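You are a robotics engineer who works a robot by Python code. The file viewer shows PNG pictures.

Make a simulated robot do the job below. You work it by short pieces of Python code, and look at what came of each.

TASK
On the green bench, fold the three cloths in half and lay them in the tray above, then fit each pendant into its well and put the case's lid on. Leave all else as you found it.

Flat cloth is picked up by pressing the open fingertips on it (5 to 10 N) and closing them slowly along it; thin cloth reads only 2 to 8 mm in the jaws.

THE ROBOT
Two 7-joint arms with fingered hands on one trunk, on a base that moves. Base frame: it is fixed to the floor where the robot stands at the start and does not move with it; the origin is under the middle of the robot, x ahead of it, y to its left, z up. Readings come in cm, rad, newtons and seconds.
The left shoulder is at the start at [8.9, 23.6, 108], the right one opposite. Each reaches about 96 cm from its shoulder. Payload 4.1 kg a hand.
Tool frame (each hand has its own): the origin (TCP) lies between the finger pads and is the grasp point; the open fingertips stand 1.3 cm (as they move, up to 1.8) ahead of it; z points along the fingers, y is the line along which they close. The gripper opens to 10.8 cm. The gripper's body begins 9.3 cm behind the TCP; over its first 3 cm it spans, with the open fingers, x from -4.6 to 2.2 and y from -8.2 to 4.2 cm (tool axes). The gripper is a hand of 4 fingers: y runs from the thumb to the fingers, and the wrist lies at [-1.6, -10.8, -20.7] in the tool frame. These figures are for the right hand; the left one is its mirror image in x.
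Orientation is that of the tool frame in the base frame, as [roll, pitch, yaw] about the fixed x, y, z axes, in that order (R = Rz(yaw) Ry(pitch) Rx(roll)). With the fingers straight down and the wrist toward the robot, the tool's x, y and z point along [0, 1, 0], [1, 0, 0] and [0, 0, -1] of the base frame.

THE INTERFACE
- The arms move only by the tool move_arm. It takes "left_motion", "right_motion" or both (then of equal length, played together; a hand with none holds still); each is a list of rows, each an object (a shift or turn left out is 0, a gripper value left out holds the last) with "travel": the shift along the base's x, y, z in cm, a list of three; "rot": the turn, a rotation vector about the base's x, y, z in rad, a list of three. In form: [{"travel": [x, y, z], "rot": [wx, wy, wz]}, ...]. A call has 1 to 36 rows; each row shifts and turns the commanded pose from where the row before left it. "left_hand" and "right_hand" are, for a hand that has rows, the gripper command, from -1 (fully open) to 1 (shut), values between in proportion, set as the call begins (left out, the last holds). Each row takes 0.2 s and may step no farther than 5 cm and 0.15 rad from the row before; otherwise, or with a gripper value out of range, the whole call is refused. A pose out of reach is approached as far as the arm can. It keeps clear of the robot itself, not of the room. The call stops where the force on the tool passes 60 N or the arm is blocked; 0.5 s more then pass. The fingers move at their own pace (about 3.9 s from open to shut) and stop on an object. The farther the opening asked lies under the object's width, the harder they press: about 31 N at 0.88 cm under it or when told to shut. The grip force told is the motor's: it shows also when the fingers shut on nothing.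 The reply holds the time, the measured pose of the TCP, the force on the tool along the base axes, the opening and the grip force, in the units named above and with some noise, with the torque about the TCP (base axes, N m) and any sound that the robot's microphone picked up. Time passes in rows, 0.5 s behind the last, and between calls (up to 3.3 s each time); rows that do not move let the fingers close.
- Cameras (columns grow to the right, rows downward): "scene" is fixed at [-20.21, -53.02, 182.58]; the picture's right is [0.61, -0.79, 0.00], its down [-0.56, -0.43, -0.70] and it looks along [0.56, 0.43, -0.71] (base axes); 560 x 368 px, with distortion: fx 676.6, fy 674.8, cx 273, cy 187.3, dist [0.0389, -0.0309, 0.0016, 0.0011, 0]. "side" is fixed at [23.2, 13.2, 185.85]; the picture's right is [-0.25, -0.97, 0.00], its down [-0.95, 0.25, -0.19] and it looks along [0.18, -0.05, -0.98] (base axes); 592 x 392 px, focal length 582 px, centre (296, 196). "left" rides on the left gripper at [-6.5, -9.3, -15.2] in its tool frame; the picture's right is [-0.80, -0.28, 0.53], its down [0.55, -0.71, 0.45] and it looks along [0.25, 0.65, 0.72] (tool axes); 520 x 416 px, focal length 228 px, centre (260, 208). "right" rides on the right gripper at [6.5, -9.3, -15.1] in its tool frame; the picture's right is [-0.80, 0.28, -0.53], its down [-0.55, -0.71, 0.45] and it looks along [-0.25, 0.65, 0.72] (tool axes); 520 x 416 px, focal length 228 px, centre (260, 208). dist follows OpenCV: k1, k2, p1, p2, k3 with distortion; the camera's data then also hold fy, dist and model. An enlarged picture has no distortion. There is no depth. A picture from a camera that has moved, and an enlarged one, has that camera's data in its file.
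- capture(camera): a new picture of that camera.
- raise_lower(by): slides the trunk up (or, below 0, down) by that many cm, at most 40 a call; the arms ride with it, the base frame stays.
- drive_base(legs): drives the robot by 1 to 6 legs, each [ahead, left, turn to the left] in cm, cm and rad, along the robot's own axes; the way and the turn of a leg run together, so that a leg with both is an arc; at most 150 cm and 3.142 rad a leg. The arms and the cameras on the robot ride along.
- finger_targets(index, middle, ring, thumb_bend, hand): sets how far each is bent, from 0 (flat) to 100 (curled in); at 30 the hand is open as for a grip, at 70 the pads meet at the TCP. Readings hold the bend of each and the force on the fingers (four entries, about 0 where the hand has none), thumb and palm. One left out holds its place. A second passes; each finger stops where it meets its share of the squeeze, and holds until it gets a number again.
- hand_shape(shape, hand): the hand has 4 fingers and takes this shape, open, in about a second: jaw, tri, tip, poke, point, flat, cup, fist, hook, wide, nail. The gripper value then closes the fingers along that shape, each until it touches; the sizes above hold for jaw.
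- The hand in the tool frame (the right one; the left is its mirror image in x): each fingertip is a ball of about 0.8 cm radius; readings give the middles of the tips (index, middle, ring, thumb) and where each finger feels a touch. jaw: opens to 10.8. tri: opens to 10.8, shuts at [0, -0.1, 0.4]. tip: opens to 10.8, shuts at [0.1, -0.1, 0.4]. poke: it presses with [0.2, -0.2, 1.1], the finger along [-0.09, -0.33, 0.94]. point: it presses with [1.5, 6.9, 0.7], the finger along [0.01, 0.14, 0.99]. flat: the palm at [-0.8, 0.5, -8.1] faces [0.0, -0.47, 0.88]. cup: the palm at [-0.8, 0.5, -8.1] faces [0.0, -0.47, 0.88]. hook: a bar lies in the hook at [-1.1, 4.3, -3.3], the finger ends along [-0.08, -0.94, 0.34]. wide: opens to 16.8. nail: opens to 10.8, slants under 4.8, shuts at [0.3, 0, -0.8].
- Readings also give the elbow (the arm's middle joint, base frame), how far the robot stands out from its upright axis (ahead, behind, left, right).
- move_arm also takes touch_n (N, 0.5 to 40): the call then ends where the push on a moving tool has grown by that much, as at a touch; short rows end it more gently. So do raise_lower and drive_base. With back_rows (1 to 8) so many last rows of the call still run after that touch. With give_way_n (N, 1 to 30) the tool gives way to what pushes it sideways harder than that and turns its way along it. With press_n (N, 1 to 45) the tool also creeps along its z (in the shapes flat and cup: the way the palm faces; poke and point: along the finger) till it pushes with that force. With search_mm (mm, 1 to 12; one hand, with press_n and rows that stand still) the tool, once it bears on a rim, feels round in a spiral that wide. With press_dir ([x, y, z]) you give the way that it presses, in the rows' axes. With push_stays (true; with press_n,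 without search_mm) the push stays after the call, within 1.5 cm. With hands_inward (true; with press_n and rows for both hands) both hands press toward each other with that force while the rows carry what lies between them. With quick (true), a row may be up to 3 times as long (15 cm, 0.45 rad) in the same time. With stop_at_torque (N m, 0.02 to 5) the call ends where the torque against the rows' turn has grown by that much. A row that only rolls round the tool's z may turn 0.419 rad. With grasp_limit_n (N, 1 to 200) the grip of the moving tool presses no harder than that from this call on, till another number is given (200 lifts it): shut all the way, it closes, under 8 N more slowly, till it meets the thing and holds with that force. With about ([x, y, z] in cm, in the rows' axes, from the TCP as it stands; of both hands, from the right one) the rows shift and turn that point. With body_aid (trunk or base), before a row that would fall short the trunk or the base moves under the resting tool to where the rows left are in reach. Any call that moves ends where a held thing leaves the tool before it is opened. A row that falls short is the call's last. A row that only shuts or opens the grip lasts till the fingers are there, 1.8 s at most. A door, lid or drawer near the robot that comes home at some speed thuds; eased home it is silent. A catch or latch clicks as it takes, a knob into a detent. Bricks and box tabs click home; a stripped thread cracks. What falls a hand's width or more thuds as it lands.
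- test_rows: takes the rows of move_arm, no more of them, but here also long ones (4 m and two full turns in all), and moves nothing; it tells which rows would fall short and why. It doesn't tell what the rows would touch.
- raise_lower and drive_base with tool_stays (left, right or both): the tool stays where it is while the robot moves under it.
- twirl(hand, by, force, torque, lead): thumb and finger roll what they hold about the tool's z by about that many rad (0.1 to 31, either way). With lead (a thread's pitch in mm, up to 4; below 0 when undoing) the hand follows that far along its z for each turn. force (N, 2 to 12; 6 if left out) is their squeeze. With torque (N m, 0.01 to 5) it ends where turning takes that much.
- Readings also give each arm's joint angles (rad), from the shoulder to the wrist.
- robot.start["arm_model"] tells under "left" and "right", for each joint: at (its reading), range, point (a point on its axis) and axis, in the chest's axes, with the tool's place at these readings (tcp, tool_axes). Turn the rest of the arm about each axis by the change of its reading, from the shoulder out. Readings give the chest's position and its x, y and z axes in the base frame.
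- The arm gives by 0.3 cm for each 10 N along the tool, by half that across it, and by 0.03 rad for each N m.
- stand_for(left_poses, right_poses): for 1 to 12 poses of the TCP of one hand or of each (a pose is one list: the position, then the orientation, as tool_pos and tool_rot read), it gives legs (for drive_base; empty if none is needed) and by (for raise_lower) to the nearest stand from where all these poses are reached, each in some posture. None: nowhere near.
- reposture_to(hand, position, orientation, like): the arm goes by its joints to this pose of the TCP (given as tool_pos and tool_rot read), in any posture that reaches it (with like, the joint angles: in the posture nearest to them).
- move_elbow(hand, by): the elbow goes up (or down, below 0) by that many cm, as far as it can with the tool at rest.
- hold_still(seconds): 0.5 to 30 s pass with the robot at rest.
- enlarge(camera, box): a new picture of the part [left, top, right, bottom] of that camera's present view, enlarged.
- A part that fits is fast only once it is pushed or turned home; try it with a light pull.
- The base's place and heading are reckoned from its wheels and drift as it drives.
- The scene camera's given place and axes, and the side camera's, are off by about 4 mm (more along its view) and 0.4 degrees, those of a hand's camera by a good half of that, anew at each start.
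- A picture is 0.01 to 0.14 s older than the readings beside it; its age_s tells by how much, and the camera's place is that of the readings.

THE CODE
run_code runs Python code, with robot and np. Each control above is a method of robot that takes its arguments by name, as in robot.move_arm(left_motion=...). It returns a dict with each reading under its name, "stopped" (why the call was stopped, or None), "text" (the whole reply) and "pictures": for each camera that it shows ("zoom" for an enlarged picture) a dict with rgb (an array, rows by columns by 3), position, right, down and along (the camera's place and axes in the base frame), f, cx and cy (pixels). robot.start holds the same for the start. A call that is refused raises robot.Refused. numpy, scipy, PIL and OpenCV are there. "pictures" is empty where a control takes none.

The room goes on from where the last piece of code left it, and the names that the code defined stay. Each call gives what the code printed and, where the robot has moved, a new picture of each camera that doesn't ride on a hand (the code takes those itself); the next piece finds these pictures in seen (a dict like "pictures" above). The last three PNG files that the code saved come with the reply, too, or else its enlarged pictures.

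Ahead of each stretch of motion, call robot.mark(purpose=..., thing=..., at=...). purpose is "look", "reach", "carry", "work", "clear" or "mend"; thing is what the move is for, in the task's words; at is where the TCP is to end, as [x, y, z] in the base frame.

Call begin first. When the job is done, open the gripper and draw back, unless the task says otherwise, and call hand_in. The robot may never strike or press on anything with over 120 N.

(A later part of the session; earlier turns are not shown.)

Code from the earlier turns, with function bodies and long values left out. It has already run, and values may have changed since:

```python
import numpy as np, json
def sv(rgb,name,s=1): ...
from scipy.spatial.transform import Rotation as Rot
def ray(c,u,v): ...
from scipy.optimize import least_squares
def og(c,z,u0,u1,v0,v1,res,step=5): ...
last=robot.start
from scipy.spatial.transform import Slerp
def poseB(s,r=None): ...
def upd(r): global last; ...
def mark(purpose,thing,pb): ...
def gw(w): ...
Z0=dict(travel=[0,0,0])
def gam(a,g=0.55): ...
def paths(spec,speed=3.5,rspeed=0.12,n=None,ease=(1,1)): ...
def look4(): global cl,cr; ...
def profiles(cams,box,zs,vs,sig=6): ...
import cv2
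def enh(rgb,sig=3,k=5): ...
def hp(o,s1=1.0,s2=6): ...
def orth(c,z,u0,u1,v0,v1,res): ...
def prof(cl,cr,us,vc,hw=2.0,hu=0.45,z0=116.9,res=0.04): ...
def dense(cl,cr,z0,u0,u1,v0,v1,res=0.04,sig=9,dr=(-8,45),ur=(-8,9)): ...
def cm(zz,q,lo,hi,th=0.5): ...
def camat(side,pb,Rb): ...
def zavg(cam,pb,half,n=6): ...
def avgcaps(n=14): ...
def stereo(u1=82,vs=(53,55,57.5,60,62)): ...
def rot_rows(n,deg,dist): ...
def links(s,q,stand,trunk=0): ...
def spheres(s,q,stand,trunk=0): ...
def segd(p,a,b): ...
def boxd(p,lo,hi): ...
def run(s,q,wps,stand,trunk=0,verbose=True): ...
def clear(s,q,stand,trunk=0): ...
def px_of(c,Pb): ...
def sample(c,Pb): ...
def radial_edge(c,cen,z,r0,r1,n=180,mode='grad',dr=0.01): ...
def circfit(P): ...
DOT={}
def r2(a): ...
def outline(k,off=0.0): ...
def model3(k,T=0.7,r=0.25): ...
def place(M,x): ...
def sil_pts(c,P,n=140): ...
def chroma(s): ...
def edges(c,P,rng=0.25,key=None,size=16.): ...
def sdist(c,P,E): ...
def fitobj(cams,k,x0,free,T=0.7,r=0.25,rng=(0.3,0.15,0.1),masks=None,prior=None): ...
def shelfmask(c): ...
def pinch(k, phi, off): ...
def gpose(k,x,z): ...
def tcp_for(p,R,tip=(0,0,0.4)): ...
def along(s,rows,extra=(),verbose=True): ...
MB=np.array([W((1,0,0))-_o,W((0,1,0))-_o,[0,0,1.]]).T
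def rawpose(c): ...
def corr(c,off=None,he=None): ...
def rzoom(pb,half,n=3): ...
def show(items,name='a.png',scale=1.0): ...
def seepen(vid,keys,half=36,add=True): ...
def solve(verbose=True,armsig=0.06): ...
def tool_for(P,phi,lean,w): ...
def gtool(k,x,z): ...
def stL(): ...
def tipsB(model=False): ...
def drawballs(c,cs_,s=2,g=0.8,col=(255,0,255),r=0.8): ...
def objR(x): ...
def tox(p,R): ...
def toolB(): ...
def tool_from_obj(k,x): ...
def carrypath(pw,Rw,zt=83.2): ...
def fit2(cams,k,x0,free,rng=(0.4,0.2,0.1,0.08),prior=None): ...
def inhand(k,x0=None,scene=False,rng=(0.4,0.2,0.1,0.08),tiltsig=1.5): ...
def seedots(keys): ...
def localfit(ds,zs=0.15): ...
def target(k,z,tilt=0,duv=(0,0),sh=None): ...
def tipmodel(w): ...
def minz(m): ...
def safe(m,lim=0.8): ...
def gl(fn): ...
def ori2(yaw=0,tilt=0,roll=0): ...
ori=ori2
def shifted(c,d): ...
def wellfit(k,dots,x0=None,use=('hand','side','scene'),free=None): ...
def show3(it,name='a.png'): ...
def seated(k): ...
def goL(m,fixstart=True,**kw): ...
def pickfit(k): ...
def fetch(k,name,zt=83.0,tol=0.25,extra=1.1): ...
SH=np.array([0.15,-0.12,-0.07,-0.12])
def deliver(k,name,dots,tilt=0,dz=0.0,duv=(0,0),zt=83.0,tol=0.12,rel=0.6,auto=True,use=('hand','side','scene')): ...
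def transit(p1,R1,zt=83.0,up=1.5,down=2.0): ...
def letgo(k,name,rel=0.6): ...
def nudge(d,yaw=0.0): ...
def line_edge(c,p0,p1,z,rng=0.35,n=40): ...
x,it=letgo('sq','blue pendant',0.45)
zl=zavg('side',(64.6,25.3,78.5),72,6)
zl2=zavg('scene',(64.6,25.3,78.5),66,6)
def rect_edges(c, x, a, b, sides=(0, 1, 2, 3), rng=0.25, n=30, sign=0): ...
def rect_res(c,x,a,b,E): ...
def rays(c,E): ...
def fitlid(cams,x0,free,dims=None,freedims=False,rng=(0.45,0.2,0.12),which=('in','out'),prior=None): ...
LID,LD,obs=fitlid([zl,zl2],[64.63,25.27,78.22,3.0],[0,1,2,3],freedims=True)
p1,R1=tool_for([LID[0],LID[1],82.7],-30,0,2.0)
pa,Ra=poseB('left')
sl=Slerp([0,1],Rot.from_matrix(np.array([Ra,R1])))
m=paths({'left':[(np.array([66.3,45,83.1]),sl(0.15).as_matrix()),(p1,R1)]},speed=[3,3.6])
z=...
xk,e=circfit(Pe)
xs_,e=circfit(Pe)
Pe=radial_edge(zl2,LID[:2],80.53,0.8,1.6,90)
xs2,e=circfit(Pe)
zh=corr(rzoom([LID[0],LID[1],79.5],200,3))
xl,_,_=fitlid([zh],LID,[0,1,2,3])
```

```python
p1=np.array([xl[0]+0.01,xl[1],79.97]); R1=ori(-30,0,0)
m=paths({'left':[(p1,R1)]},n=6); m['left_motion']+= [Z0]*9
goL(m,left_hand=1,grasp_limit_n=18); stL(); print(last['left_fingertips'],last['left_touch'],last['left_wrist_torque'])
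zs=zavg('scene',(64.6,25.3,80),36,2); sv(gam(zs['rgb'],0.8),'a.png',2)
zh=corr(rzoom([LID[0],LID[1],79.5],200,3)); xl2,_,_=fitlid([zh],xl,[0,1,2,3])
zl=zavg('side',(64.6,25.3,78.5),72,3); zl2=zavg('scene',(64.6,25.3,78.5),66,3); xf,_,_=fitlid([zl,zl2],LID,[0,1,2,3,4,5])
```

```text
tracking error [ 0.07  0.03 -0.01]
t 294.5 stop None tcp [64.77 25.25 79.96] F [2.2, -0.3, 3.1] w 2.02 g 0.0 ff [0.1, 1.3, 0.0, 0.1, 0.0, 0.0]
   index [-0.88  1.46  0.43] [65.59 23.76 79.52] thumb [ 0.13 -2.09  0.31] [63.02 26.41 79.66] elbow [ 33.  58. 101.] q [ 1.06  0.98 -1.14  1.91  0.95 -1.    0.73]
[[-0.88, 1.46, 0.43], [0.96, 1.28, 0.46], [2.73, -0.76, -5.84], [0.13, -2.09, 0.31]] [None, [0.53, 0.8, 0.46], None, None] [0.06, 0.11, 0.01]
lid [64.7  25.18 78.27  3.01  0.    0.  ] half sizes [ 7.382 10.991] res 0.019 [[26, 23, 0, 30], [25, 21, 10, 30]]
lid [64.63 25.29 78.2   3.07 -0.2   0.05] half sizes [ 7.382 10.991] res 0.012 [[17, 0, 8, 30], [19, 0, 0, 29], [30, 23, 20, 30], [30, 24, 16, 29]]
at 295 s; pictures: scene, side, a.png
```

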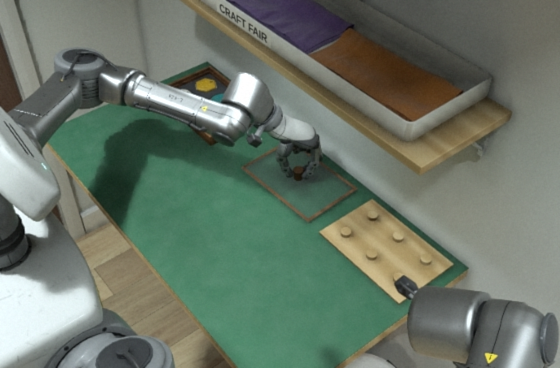

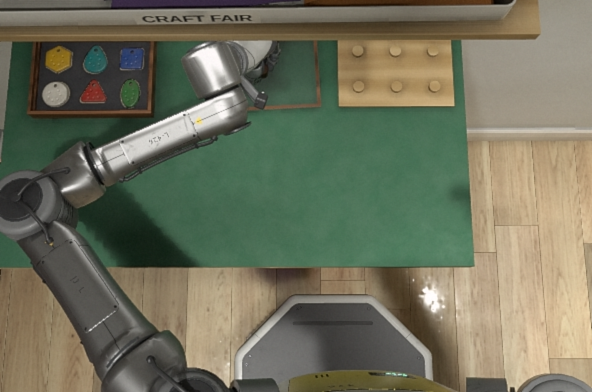

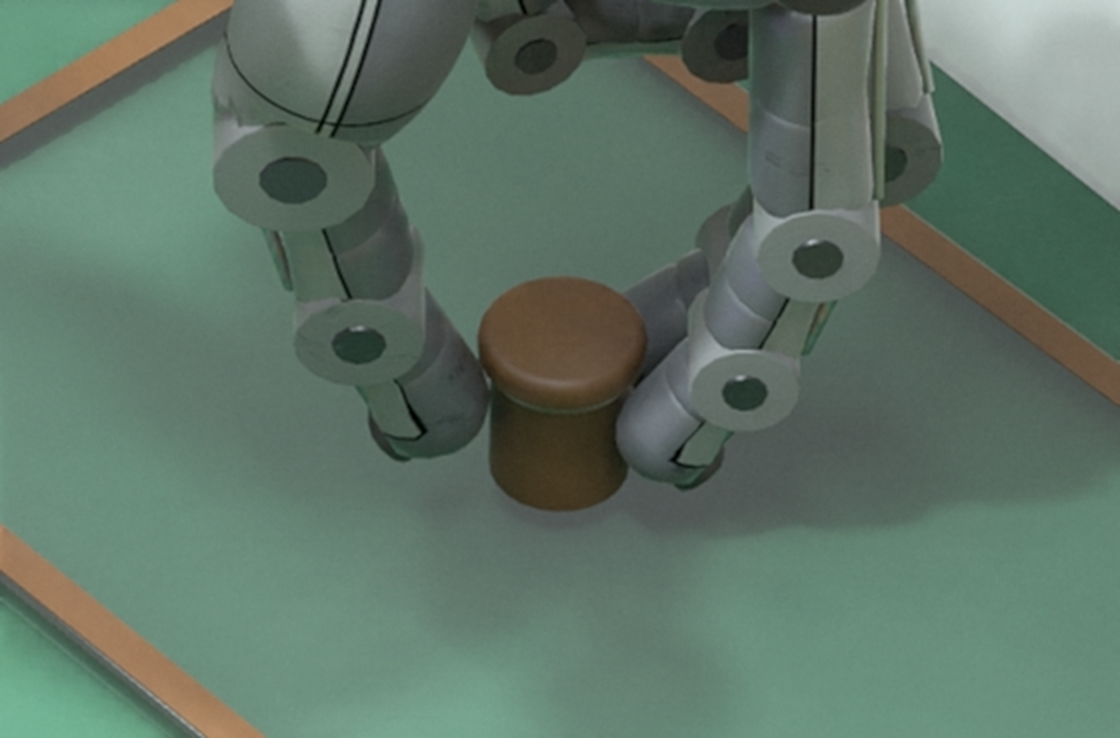

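```python
mark('reach',"the case's lid",poseB('left')[0])
goL({'left_motion':[{'travel':[0,0,0]}]*2},fixstart=False,left_hand=1,grasp_limit_n=18)
stL(); print(last['left_touch'],last['left_bend'])
```

```text
tracking error [ 0.01  0.04 -0.08]
t 295.6 stop None tcp [64.72 25.26 79.89] F [0.8, 0.9, 2.1] w 1.46 g 13.3 ff [6.2, 4.0, 0.0, 0.0, 10.3, 0.0]
   index [-0.89  1.2   0.37] [65.32 23.89 79.51] thumb [-0.02 -1.61  0.27] [63.32 26.05 79.63] elbow [ 33.  58. 101.] q [ 1.06  0.98 -1.14  1.91  0.95 -1.    0.73]
[[-0.61, 0.77, 0.42], [0.61, 0.8, 0.35], None, [0.13, -0.94, 0.22]] [67.0, 67.0, 98.0, 63.0]
at 296 s; pictures: scene, side
```

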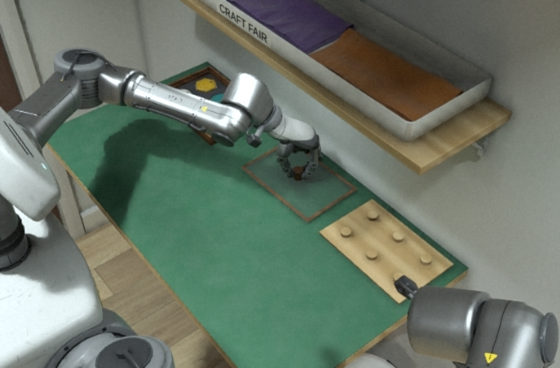

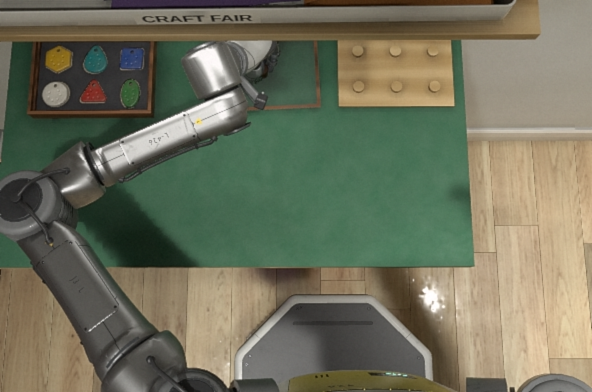

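```python
def lidcams(ctr,yaw,n=3):
    Rm=Rot.from_euler('z',yaw,degrees=True).as_matrix()
    cs=[]
    c=corr(robot.capture(camera='left')['pictures']['left'])
    return c
c=corr(robot.capture(camera='left')['pictures']['left'])
from PIL import Image
Image.fromarray(c['rgb']).resize((1040,832)).save('h.png')
print(px_of(c,np.array([[64.7-7.4,25.2-11,78.27],[64.7-7.4,25.2+11,78.27],[64.7+7.4,25.2+11,78.27],[64.7+7.4,25.2-11,78.27]])))
```

```text
[[431.726 175.385]
 [255.217 482.918]
 [164.08  315.236]
 [279.518 143.764]]
at 296 s; pictures: h.png
```

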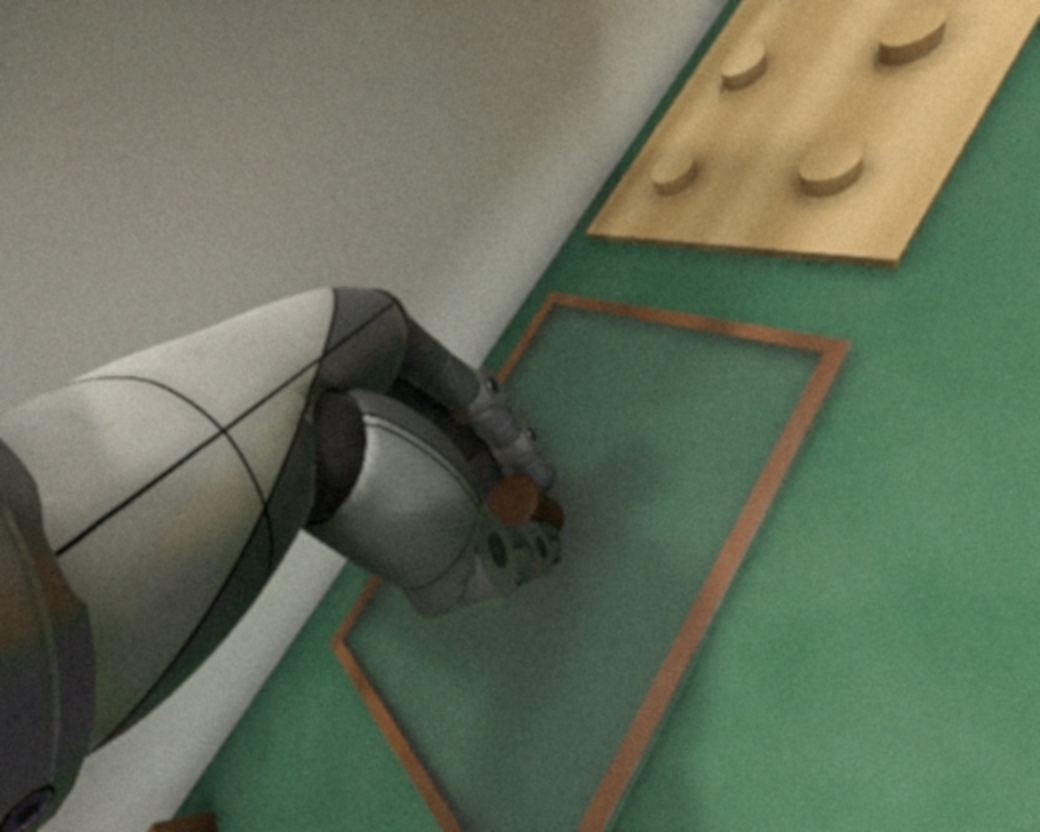

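```python
def hz(box,n=3):
    zs=[robot.enlarge(camera='left',box=[float(b) for b in box])['pictures']['zoom'] for i in range(n)]
    z=dict(zs[-1]); z['rgb']=np.mean([a['rgb'] for a in zs],0).astype(np.float32); return corr(z)
def lidviews():
    return [hz([240,120,440,280]),hz([240,256,440,416]),hz([140,256,340,416])]
V=lidviews()
xa,_,obs=fitlid(V,xl2,[0,1,2,3])
xb,_,obs=fitlid(V,xl2,[0,1,2,3,4,5])
pt,Rt=toolB(); print(pt)
zs=zavg('side',np.array([63.9,58.4,80.5]),45)
print(line_edge(zs,(56.285,48),(56.226,64),80.58),line_edge(zs,(57.5,47.08),(69.5,47.137),80.58))
print(line_edge(zs,(57.5,69.55),(69.5,69.6),80.58))
sv(zs['rgb'],'c.png',1.5)
```

```text
lid [64.68 25.21 78.22  2.6   0.    0.  ] half sizes [ 7.382 10.991] res 0.015 [[12, 0, 7, 30], [11, 0, 7, 30], [17, 0, 0, 0], [16, 0, 0, 0], [9, 23, 4, 0], [7, 21, 4, 0]]
lid [64.68 25.22 78.22  2.56  0.06 -0.09] half sizes [ 7.382 10.991] res 0.014 [[12, 0, 7, 30], [11, 0, 7, 30], [17, 0, 0, 0], [16, 0, 0, 0], [9, 23, 4, 0], [7, 21, 4, 0]]
[64.744 25.239 79.886]
(array([56.208, 48.   ]), array([56.499, 64.001]), 0.181) (array([57.5  , 47.075]), array([69.5  , 47.045]), 0.163)
(array([57.5  , 69.457]), array([69.5  , 69.553]), 0.124)
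at 296 s; pictures: c.png
```

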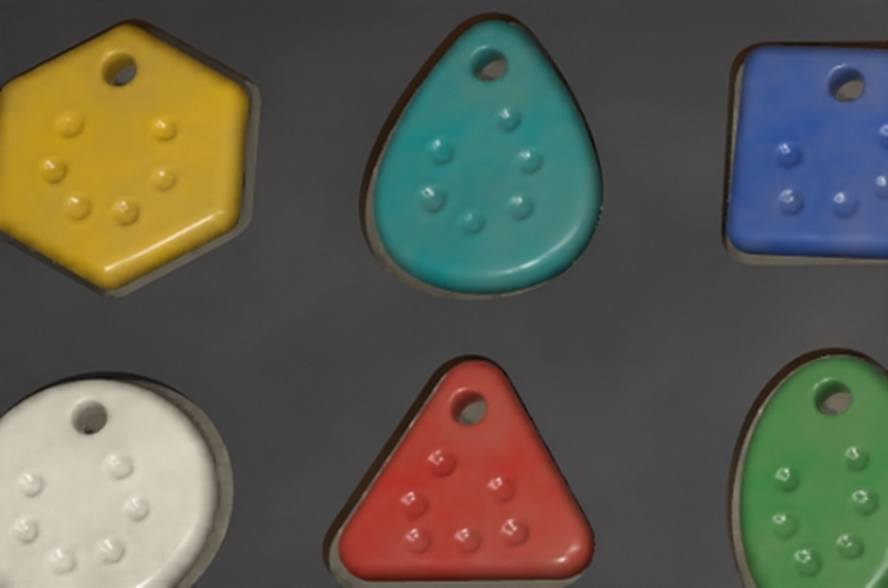

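```python
zs=zavg('side',np.array([63.9,58.4,80.5]),76)
print(line_edge(zs,(56.285,48),(56.226,64),80.58),line_edge(zs,(57.5,47.08),(69.5,47.137),80.58))
print(line_edge(zs,(57.5,69.55),(69.5,69.6),80.58))
im=np.array(zs['rgb']).copy()
ctr=np.mean(list(DOT.values()),0); print(ctr)
Rm=Rot.from_euler('z',0.25,degrees=True).as_matrix()
def rectpts(ctr,yaw,a,b,z):
    Rm=Rot.from_euler('z',yaw,degrees=True).as_matrix()
    return np.array([[-a,-b,0],[-a,b,0],[a,b,0],[a,-b,0.]])@Rm.T+np.r_[ctr[:2],z]
P=px_of(zs,rectpts(ctr,0.25,7.6,11.225,80.58))
im2=(np.clip((im/255.)**0.6,0,1)*255).astype(np.uint8)
for p in P: cv2.circle(im2,(int(round(p[0])),int(round(p[1]))),2,(0,255,255),-1)
sv(im2,'c.png',1.6)
```

```text
(array([56.293, 48.   ]), array([56.242, 64.   ]), 0.003) (array([57.5  , 47.084]), array([69.5  , 47.143]), 0.006)
(array([57.5  , 69.557]), array([69.5 , 69.61]), 0.003)
[63.881 58.357]
at 296 s; pictures: c.png
```

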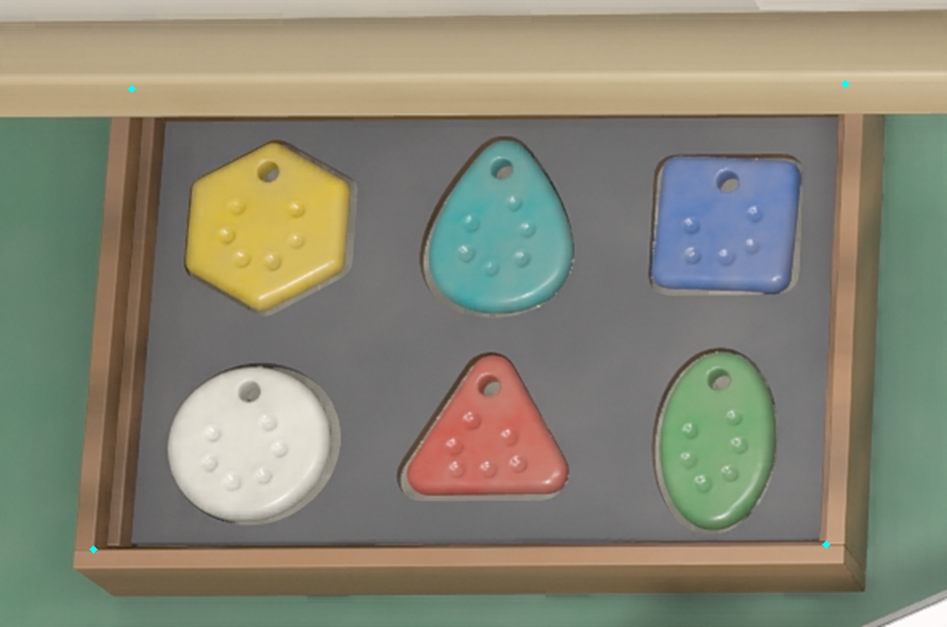

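```python
LIDT=np.r_[ctr+SH[:2],80.1+SH[2]]; YT=0.25+SH[3]
pt,Rt=toolB(); Rl=objR(xb)
relp=Rt.T@(xb[:3]-pt); relR=Rt.T@Rl; print(relp)
Rtar=Rot.from_euler('z',YT,degrees=True).as_matrix()@relR.T; ptar=LIDT-Rtar@relp; print(ptar)
mark('carry',"the case's lid",ptar)
p0,Ra=poseB('left')
m=paths({'left':[(p0+[0,0,1.2],Ra),(p0+[-0.1,1.0,3.8],Ra)]},speed=[0.8,1.3])
print(len(m['left_motion']),safe(m),along('left',m['left_motion']))
goL(m); stL()
def lidguess():
    pt,Rt=toolB(); Rl=Rt@relR; e=Rot.from_matrix(Rl).as_euler('zyx',degrees=True); return np.r_[pt+Rt@relp,e],pt,Rt
x0,pt,Rt=lidguess(); print(x0.round(2))
V=lidviews(); xc,_,obs=fitlid(V,x0,[0,1,2,3,4,5])
c=corr(robot.capture(camera='left')['pictures']['left']); sv(c['rgb'],'h.png',2)
```

```text
[-0.055 -0.043  1.662]
[64.098 58.252 81.692]
left 5 rows {'wall': (4.3, 'idx', 0), 'shelf': (2.0, 'j6b', 4), 'bench': (2.4, 'idx', 0)} joint margin (0.58, 4, 4)
left 5 rows {'wall': (4.3, 'idx', 0), 'shelf': (2.0, 'j6b', 4), 'bench': (2.4, 'idx', 0)} joint margin (0.58, 4, 4)
5 True {'wall': (4.3, 'idx', 0), 'shelf': (2.0, 'j6b', 4), 'bench': (2.4, 'idx', 0), 'brR': (35.0, 'idx', 3), 'brL': (28.2, 'elbow', 4), 'door': (34.3, 'elbow', 4)}
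   tracking error [ 0.01  0.06 -0.01]
t 297.1 stop None tcp [64.62 26.34 83.68] F [0.5, -0.5, -0.3] w 1.28 g 17.6 ff [7.3, 6.3, 0.1, 0.0, 14.4, 0.0]
   index [-0.93  1.2   0.48] [65.2  24.93 83.19] thumb [-0.04 -1.51  0.13] [63.3  27.06 83.55] elbow [ 33.  59. 103.] q [ 1.11  1.03 -1.1   1.94  1.03 -1.03  0.71]
[64.57 26.3  82.01  2.53  0.06 -0.08]
lid [64.53 26.28 82.    2.73  3.06  1.05] half sizes [ 7.382 10.991] res 0.009 [[12, 0, 7, 30], [11, 0, 7, 30], [17, 0, 0, 0], [16, 0, 0, 0], [10, 23, 4, 0], [7, 21, 4, 0]]
at 297 s; pictures: scene, side, h.png
```

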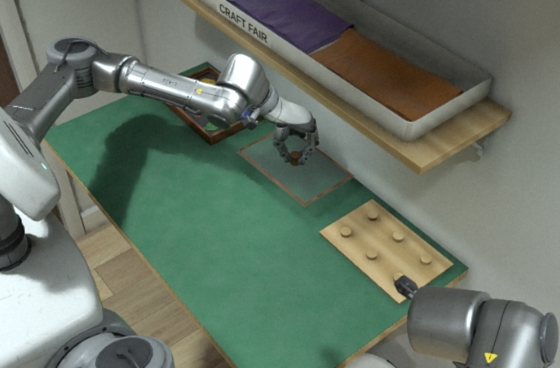

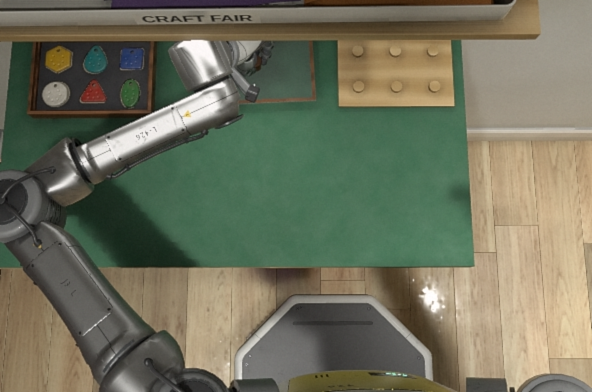

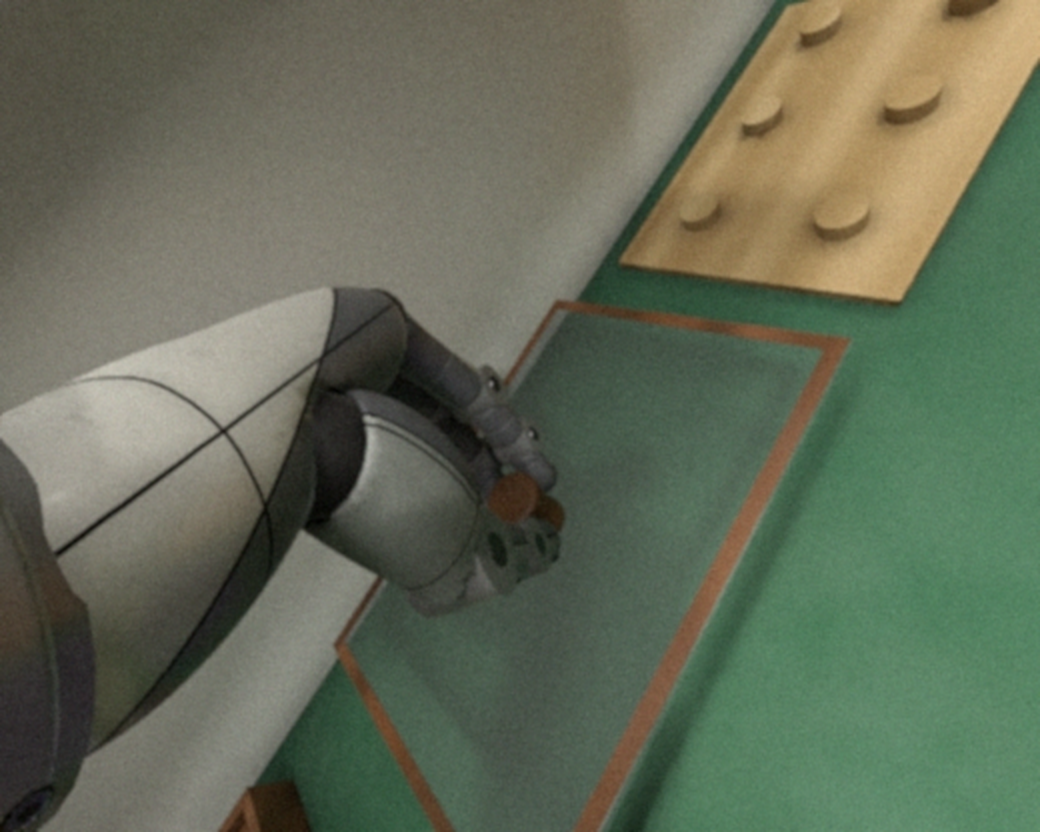

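```python
def updrel(x):
    global relp,relR
    ps=[toolB() for i in range(3)]; pt=np.mean([p for p,_ in ps],0); Rt=Rot.from_matrix(np.array([R for _,R in ps])).mean().as_matrix()
    relp=Rt.T@(x[:3]-pt); relR=Rt.T@objR(x); return pt,Rt
def tcpfor(lp,yaw):
    Rtar=Rot.from_euler('z',yaw,degrees=True).as_matrix()@relR.T; return np.array(lp,float)-Rtar@relp,Rtar
V=lidviews(); xc,_,obs=fitlid(V,xc,[0,1,2,3,4,5])
pt,Rt=updrel(xc)
w1=tcpfor([64.45,32.0,82.15],2.0); w2=tcpfor([64.1,54,82.1],0.3); w3=tcpfor([LIDT[0],LIDT[1],81.7],YT)
print(w1[0],w2[0],w3[0])
m=paths({'left':[w1,w2,w3]},speed=[2.2,3.2,1.6])
print(len(m['left_motion']),safe(m),along('left',m['left_motion']))
print(robot.test_rows(**m)['text'][:400])
```

```text
lid [64.54 26.27 82.    2.73  3.05  1.07] half sizes [ 7.382 10.991] res 0.009 [[12, 0, 7, 30], [11, 0, 7, 30], [17, 0, 0, 0], [16, 0, 0, 0], [10, 23, 4, 0], [7, 21, 4, 0]]
[64.461 32.075 83.83 ] [64.113 54.074 83.78 ] [64.044 58.311 83.38 ]
left 14 rows {'wall': (4.5, 'idx', 0), 'shelf': (2.1, 'j6b', 0)} joint margin (0.55, 4, 2)
left 14 rows {'wall': (4.5, 'idx', 0), 'shelf': (2.1, 'j6b', 0)} joint margin (0.55, 4, 2)
14 True {'wall': (4.5, 'idx', 0), 'shelf': (2.1, 'j6b', 0), 'bench': (5.9, 'idx', 13), 'brR': (35.8, 'idx', 0), 'brL': (8.9, 'j6b', 13), 'door': (24.9, 'elbow', 12)}
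every row is in reach
left fingertips at the last pose, as now bent (base frame): [[76.4, 39.0, 83.3], [77.8, 40.4, 83.3], [77.7, 42.9, 90.7], [75.3, 41.6, 83.4]]
at 297 s; pictures: scene, side, 1717_zoom.png, 1718_zoom.png, 1719_zoom.png
```

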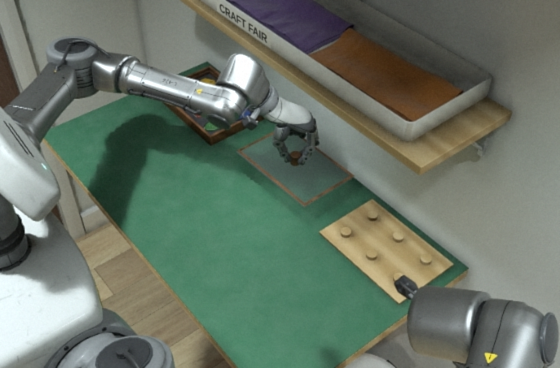

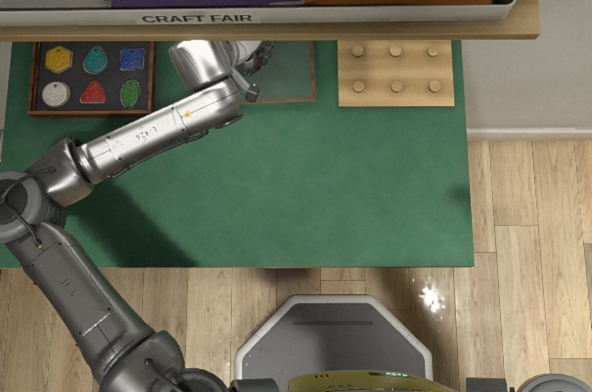

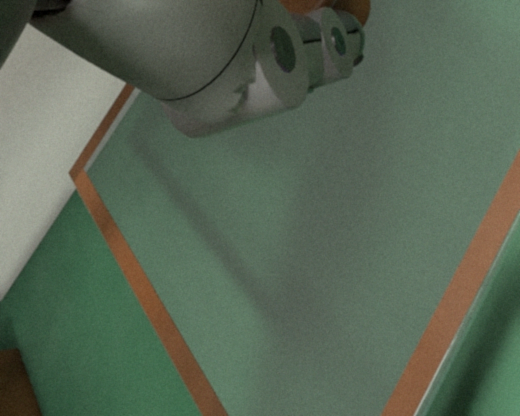

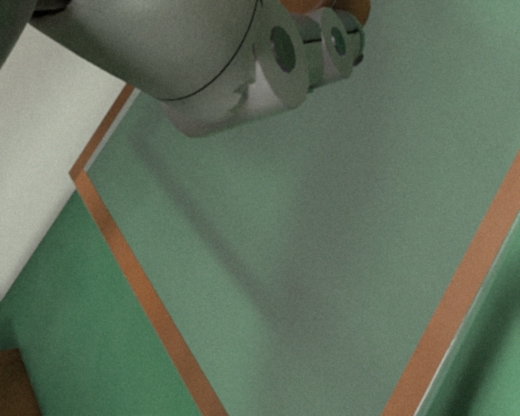

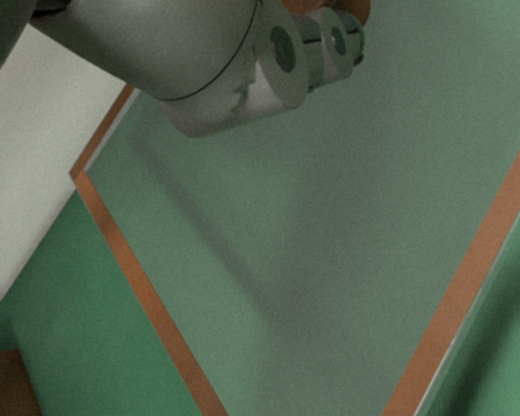

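```python
w1=tcpfor([64.4,32.0,82.6],2.0); w2=tcpfor([64.1,54,82.6],0.3); w3=tcpfor([LIDT[0],LIDT[1],81.8],YT)
m=paths({'left':[w1,w2,w3]},speed=[2.0,3.0,1.5])
ok=safe(m); print(len(m['left_motion']),ok)
if ok:
    goL(m); stL()
    x0,pt,Rt=lidguess(); print(x0.round(2))
    c=corr(robot.capture(camera='left')['pictures']['left']); 
    V=lidviews(); xd,_,obs=fitlid(V,x0,[0,1,2,3,4,5])
    sv(c['rgb'],'h.png',2)
    zs=zavg('side',np.array([63.9,58.4,80.5]),76); sv(zs['rgb'],'s.png',1.5)
    zc=zavg('scene',np.array([63.9,58.4,80.5]),60); sv(zc['rgb'],'c.png',1.5)
```

```text
left 15 rows {'wall': (4.5, 'idx', 0), 'shelf': (1.9, 'j6b', 1)} joint margin (0.55, 4, 2)
15 True
   tracking error [-0.01  0.04  0.01]
t 301.3 stop None tcp [64.03 58.36 83.5 ] F [0.0, 0.6, -1.3] w 1.28 g 18.2 ff [10.1, 9.0, 0.0, 0.0, 14.5, 0.0]
   index [-0.86  1.13  0.47] [64.54 57.02 83.09] thumb [-0.04 -1.51  0.13] [62.75 59.14 83.29] elbow [ 20.  68. 108.] q [ 0.92  1.45 -0.96  1.58  1.8  -0.79 -0.32]
[64.02 58.27 81.81  0.03  0.07 -0.34]
lid [64.02 58.33 81.8   1.06 -0.74  0.1 ] half sizes [ 7.382 10.991] res 0.010 [[12, 0, 7, 30], [12, 0, 7, 30], [17, 0, 0, 0], [16, 0, 0, 0], [9, 13, 0, 0], [7, 19, 0, 0]]
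at 301 s; pictures: scene, side, h.png, s.png, c.png
```

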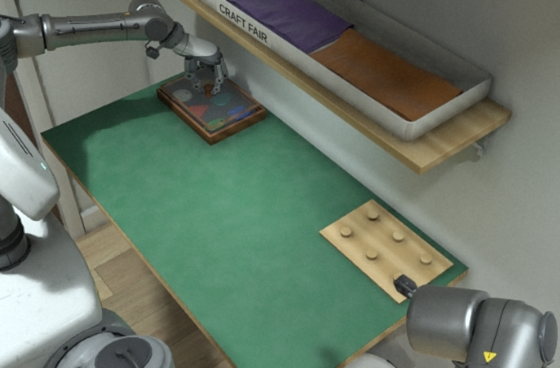

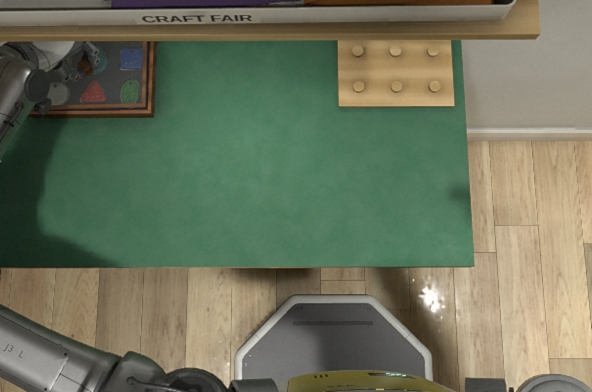

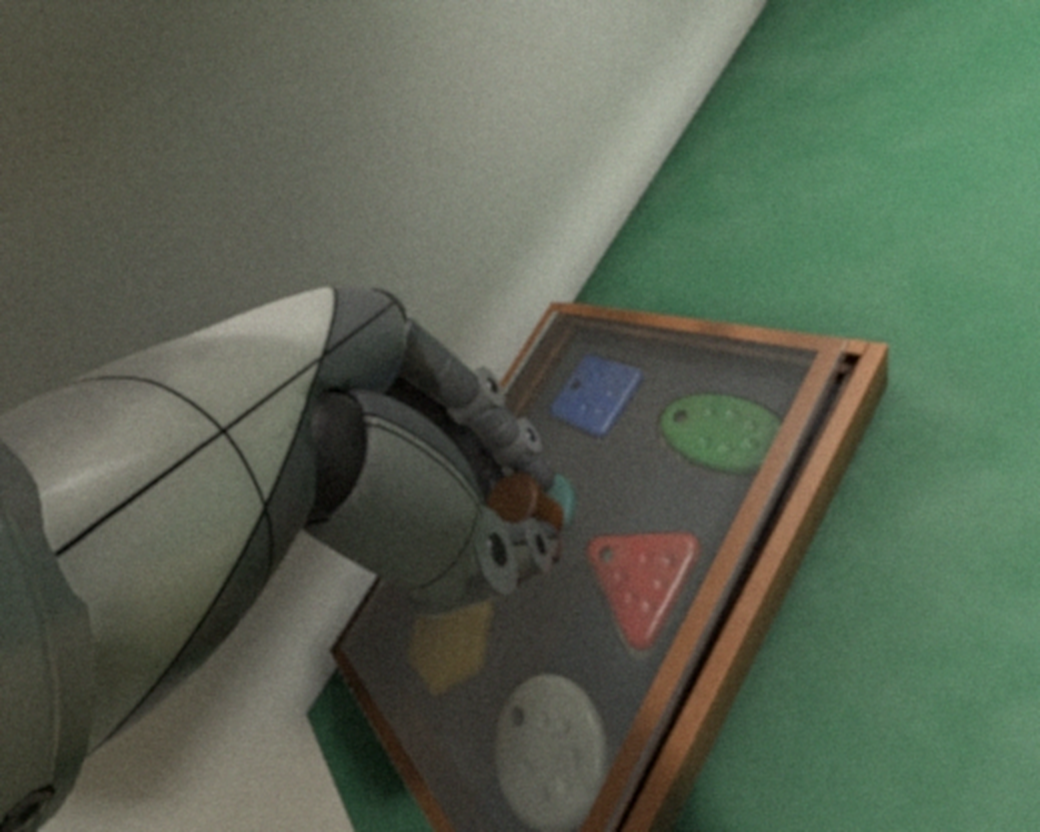

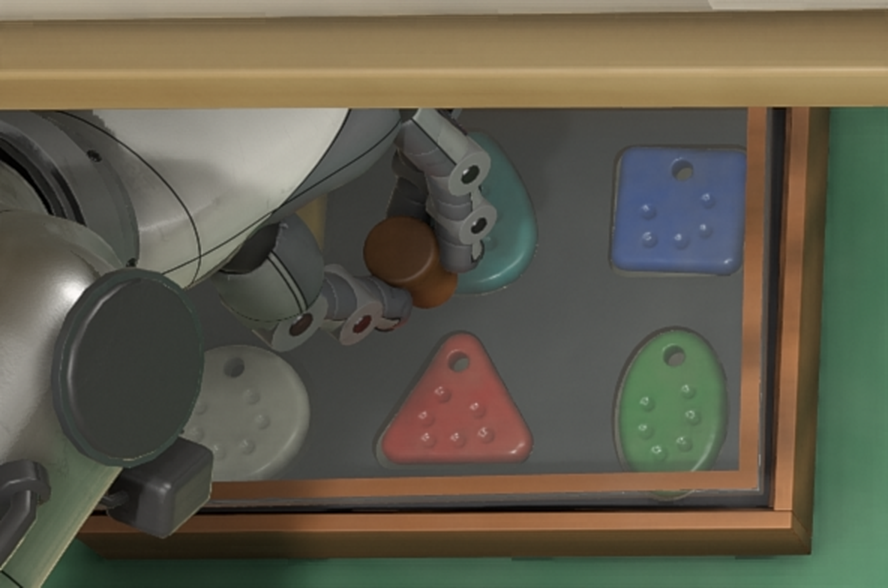

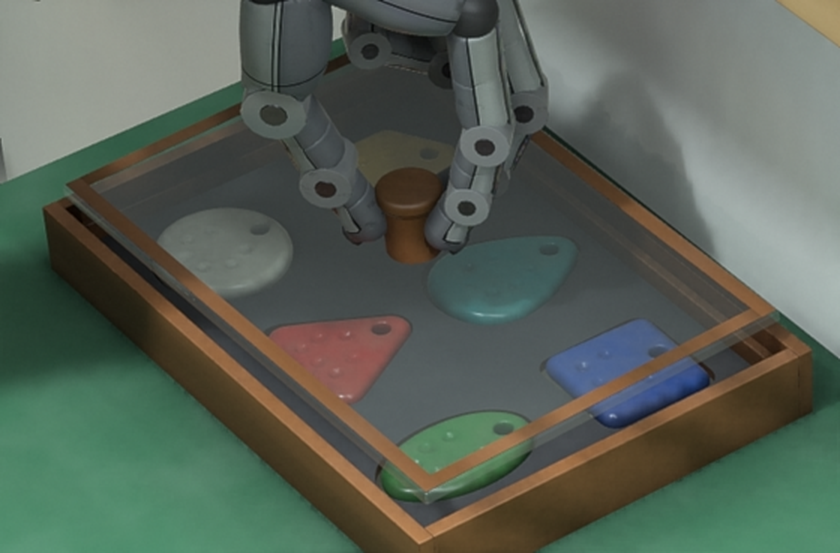

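```python
zs=zavg('side',np.array([63.9,58.4,80.5]),76)
zc=shifted(zavg('scene',np.array([63.9,58.4,80.5]),72),(0.04,0.075,0))
xf0=xd.copy(); xf0[:3]-=SH[:3]; xf0[3]-=SH[3]
xf,_,obs=fitlid([zs,zc],xf0,[0,1,2,3,4,5],rng=(0.2,0.15,0.12))
xf1,_,obs=fitlid([zs,zc],xf0,[0,1,2,3],rng=(0.2,0.15,0.12))
print('from hand cam in fixed frame',xf0.round(2),' case',ctr,0.25)
for nm,c in (('s',zs),('c',zc)):
    im=cv2.resize(np.array(c['rgb']).astype(np.uint8),None,fx=2,fy=2,interpolation=cv2.INTER_CUBIC)
    for o in obs:
        if o[0] is c:
            for e in o[3]: cv2.circle(im,(int(round(e[1]*2+0.5)),int(round(e[2]*2+0.5))),1,(255,255,0),-1)
    for p in px_of(c,rectpts(ctr,0.25,7.6,11.225,80.58)): cv2.circle(im,(int(round(p[0]*2+0.5)),int(round(p[1]*2+0.5))),2,(0,255,255),-1)
    sv(im,nm+'.png')
```

```text
lid [63.84 58.5  81.9   1.1  -1.13 -0.02] half sizes [ 7.382 10.991] res 0.010 [[26, 0, 0, 29], [25, 0, 0, 28], [22, 12, 18, 30], [30, 15, 19, 30]]
lid [63.82 58.5  81.91  1.3  -0.74  0.1 ] half sizes [ 7.382 10.991] res 0.014 [[26, 0, 0, 29], [25, 0, 0, 28], [23, 12, 18, 30], [30, 15, 19, 30]]
from hand cam in fixed frame [63.87 58.45 81.87  1.18 -0.74  0.1 ]  case [63.881 58.357] 0.25
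at 301 s; pictures: s.png, c.png
```

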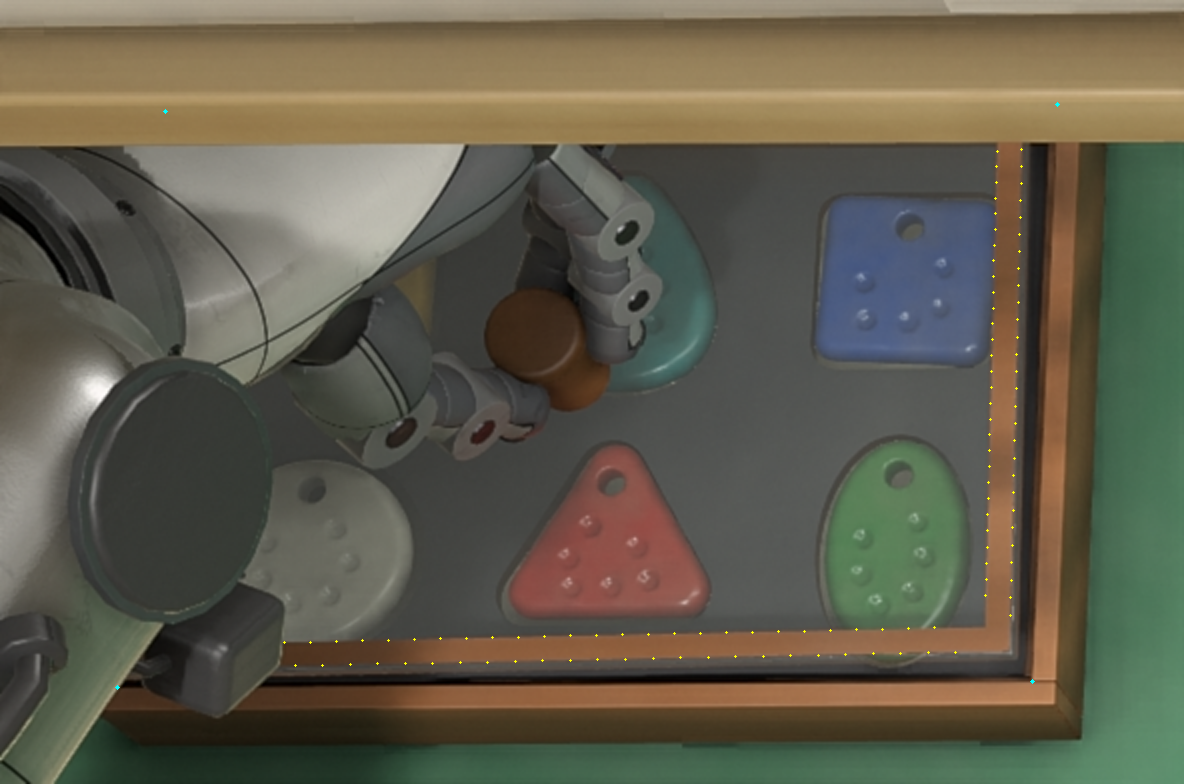

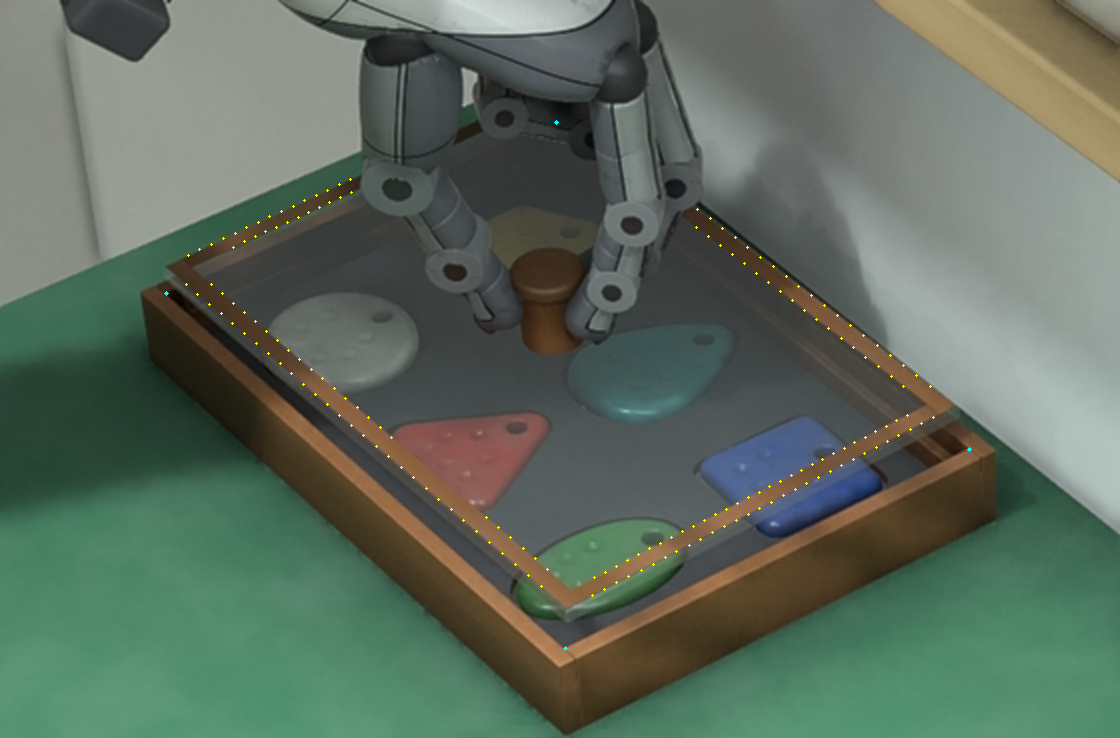

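```python
def lidmove(xnow,tgt,yaw,n=2,**kw):
    # move so that the lid goes from xnow (fixed frame) to tgt, level, at yaw
    Rd=Rot.from_euler('z',yaw,degrees=True).as_matrix()@objR(xnow).T
    pt=toolB()[0]-SH[:3]; p1=np.array(tgt,float)+Rd@(pt-xnow[:3]); d=p1-pt; rv=Rot.from_matrix(Rd).as_rotvec()
    print('d',d.round(2),'rot deg',np.degrees(rv).round(2))
    rows=[{'travel':list(MB@d/n),'rot':list(MB@rv/n)} for i in range(n)]
    goL({'left_motion':rows},fixstart=False,**kw)
xn=np.array([63.84,58.49,81.9,1.12,-0.95,0.02]); updrel(xd)
lidmove(xn,[63.88,58.355,81.22],0.25,n=2); stL()
def lidmeasure(save=True):
    global zs,zc
    x0,pt,Rt=lidguess(); V=lidviews(); xh,_,_=fitlid(V,x0,[0,1,2,3,4,5],rng=(0.3,0.15,0.12))
    zs=zavg('side',np.array([63.9,58.4,80.5]),76); zc=shifted(zavg('scene',np.array([63.9,58.4,80.5]),72),(0.04,0.075,0))
    xf0=xh.copy(); xf0[:3]-=SH[:3]; xf0[3]-=SH[3]; print('hand cam, fixed frame',xf0.round(2))
    xf,_,obs=fitlid([zs,zc],xf0,[0,1,2,3,4,5],rng=(0.2,0.15,0.12),which=('in',))
    if save:
        sv(zs['rgb'],'s.png',1.6); sv(zc['rgb'],'c.png',1.6)
    return xh,xf0,xf
xh,xf0,xf=lidmeasure()
```

```text
d [ 0.07 -0.14 -0.68] rot deg [-0.01  0.95 -0.87]
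   tracking error [-0.02  0.03 -0.01]
t 302.2 stop None tcp [64.08 58.23 82.8 ] F [1.5, 0.4, -0.9] w 1.28 g 17.6 ff [10.0, 9.1, 0.0, 0.0, 14.5, 0.0]
   index [-0.86  1.13  0.47] [64.56 56.88 82.38] thumb [-0.04 -1.51  0.13] [62.81 59.03 82.61] elbow [ 21.  68. 108.] q [ 0.92  1.43 -0.96  1.56  1.81 -0.82 -0.35]
lid [64.06 58.23 81.08  0.11  0.19 -0.12] half sizes [ 7.382 10.991] res 0.007 [[12, 0, 7, 30], [12, 0, 7, 1], [17, 0, 0, 0], [16, 0, 0, 0], [9, 17, 0, 0], [7, 7, 0, 0]]
hand cam, fixed frame [63.91 58.35 81.15  0.23  0.19 -0.12]
lid [63.87 58.37 81.17  0.19  0.03 -0.1 ] half sizes [ 7.382 10.991] res 0.007 [[26, 0, 0, 30], [30, 3, 19, 30]]
at 302 s; pictures: scene, side, s.png, c.png
```

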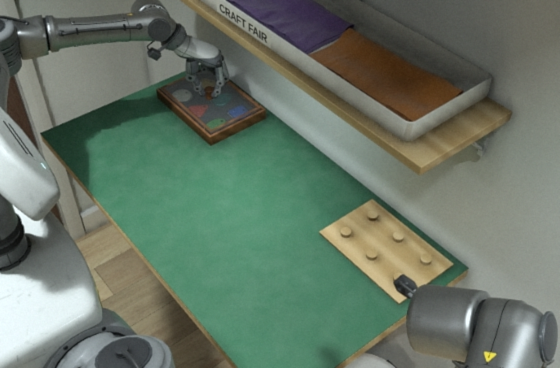

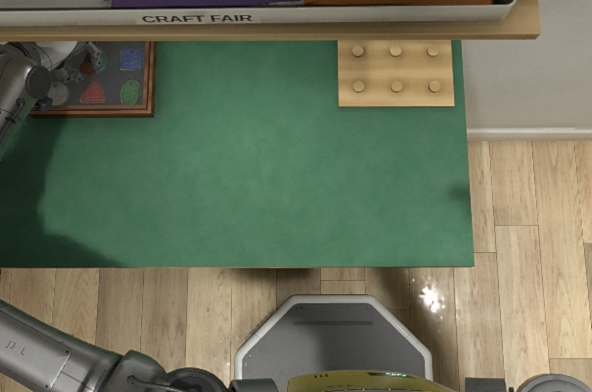

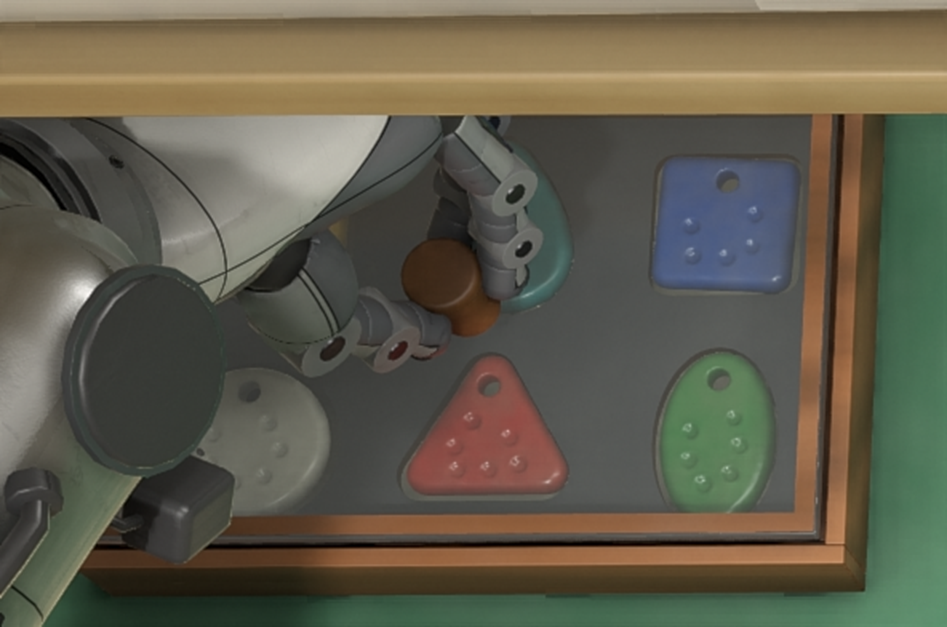

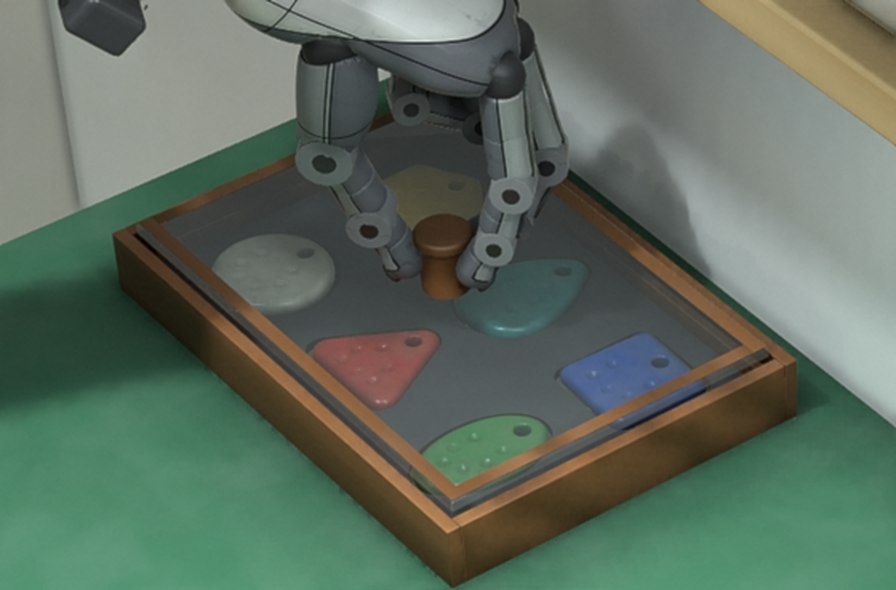

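```python
updrel(xh)
rows=[{'travel':[0,0,-0.25]}]*4+[{'travel':[0,0,-0.12]}]*3
goL({'left_motion':rows},fixstart=False,touch_n=5); stL(); print(last['text'][:200])
xh,xf0,xf=lidmeasure()
```

```text
tracking error [0.04 0.01 0.45]
t 304.1 stop stopped in row 7 (left hand): the force on the tool changed by as much as was asked; the commanded pose now lies on the row's line, as far along as the tool got tcp [64.14 58.22 81.9 ] F [1.8, -0.4, 2.5] w 1.28 g 18.3 ff [8.8, 9.0, 0.1, 0.0, 14.9, 0.0]
   index [-1.    1.08  0.4 ] [64.49 56.78 81.54] thumb [-0.04 -1.51  0.13] [62.86 59.02 81.71] elbow [ 21.  68. 107.] q [ 0.91  1.42 -0.96  1.55  1.8  -0.8  -0.35]
time: 304.1
left_tool_pos: [76.37, 40.45, 82.16]
left_tool_rot: [3.105, 0.003, 0.735]
left_wrist_force: [1.8, -0.4, 2.5]
left_wrist_torque: [0.04, 0.34, -0.23]
left_width: 1.28
left_grip_force: 18.3
l
lid [64.09 58.21 80.21 -0.34  0.51 -0.36] half sizes [ 7.382 10.991] res 0.008 [[12, 0, 7, 30], [11, 0, 1, 30], [17, 0, 0, 0], [16, 0, 0, 0], [10, 16, 0, 0], [7, 6, 0, 0]]
hand cam, fixed frame [63.94 58.33 80.28 -0.22  0.51 -0.36]
lid [63.92 58.34 80.29 -0.18  0.13 -0.24] half sizes [ 7.382 10.991] res 0.008 [[26, 0, 30, 30], [30, 7, 19, 30]]
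at 304 s; pictures: scene, side, s.png, c.png
```

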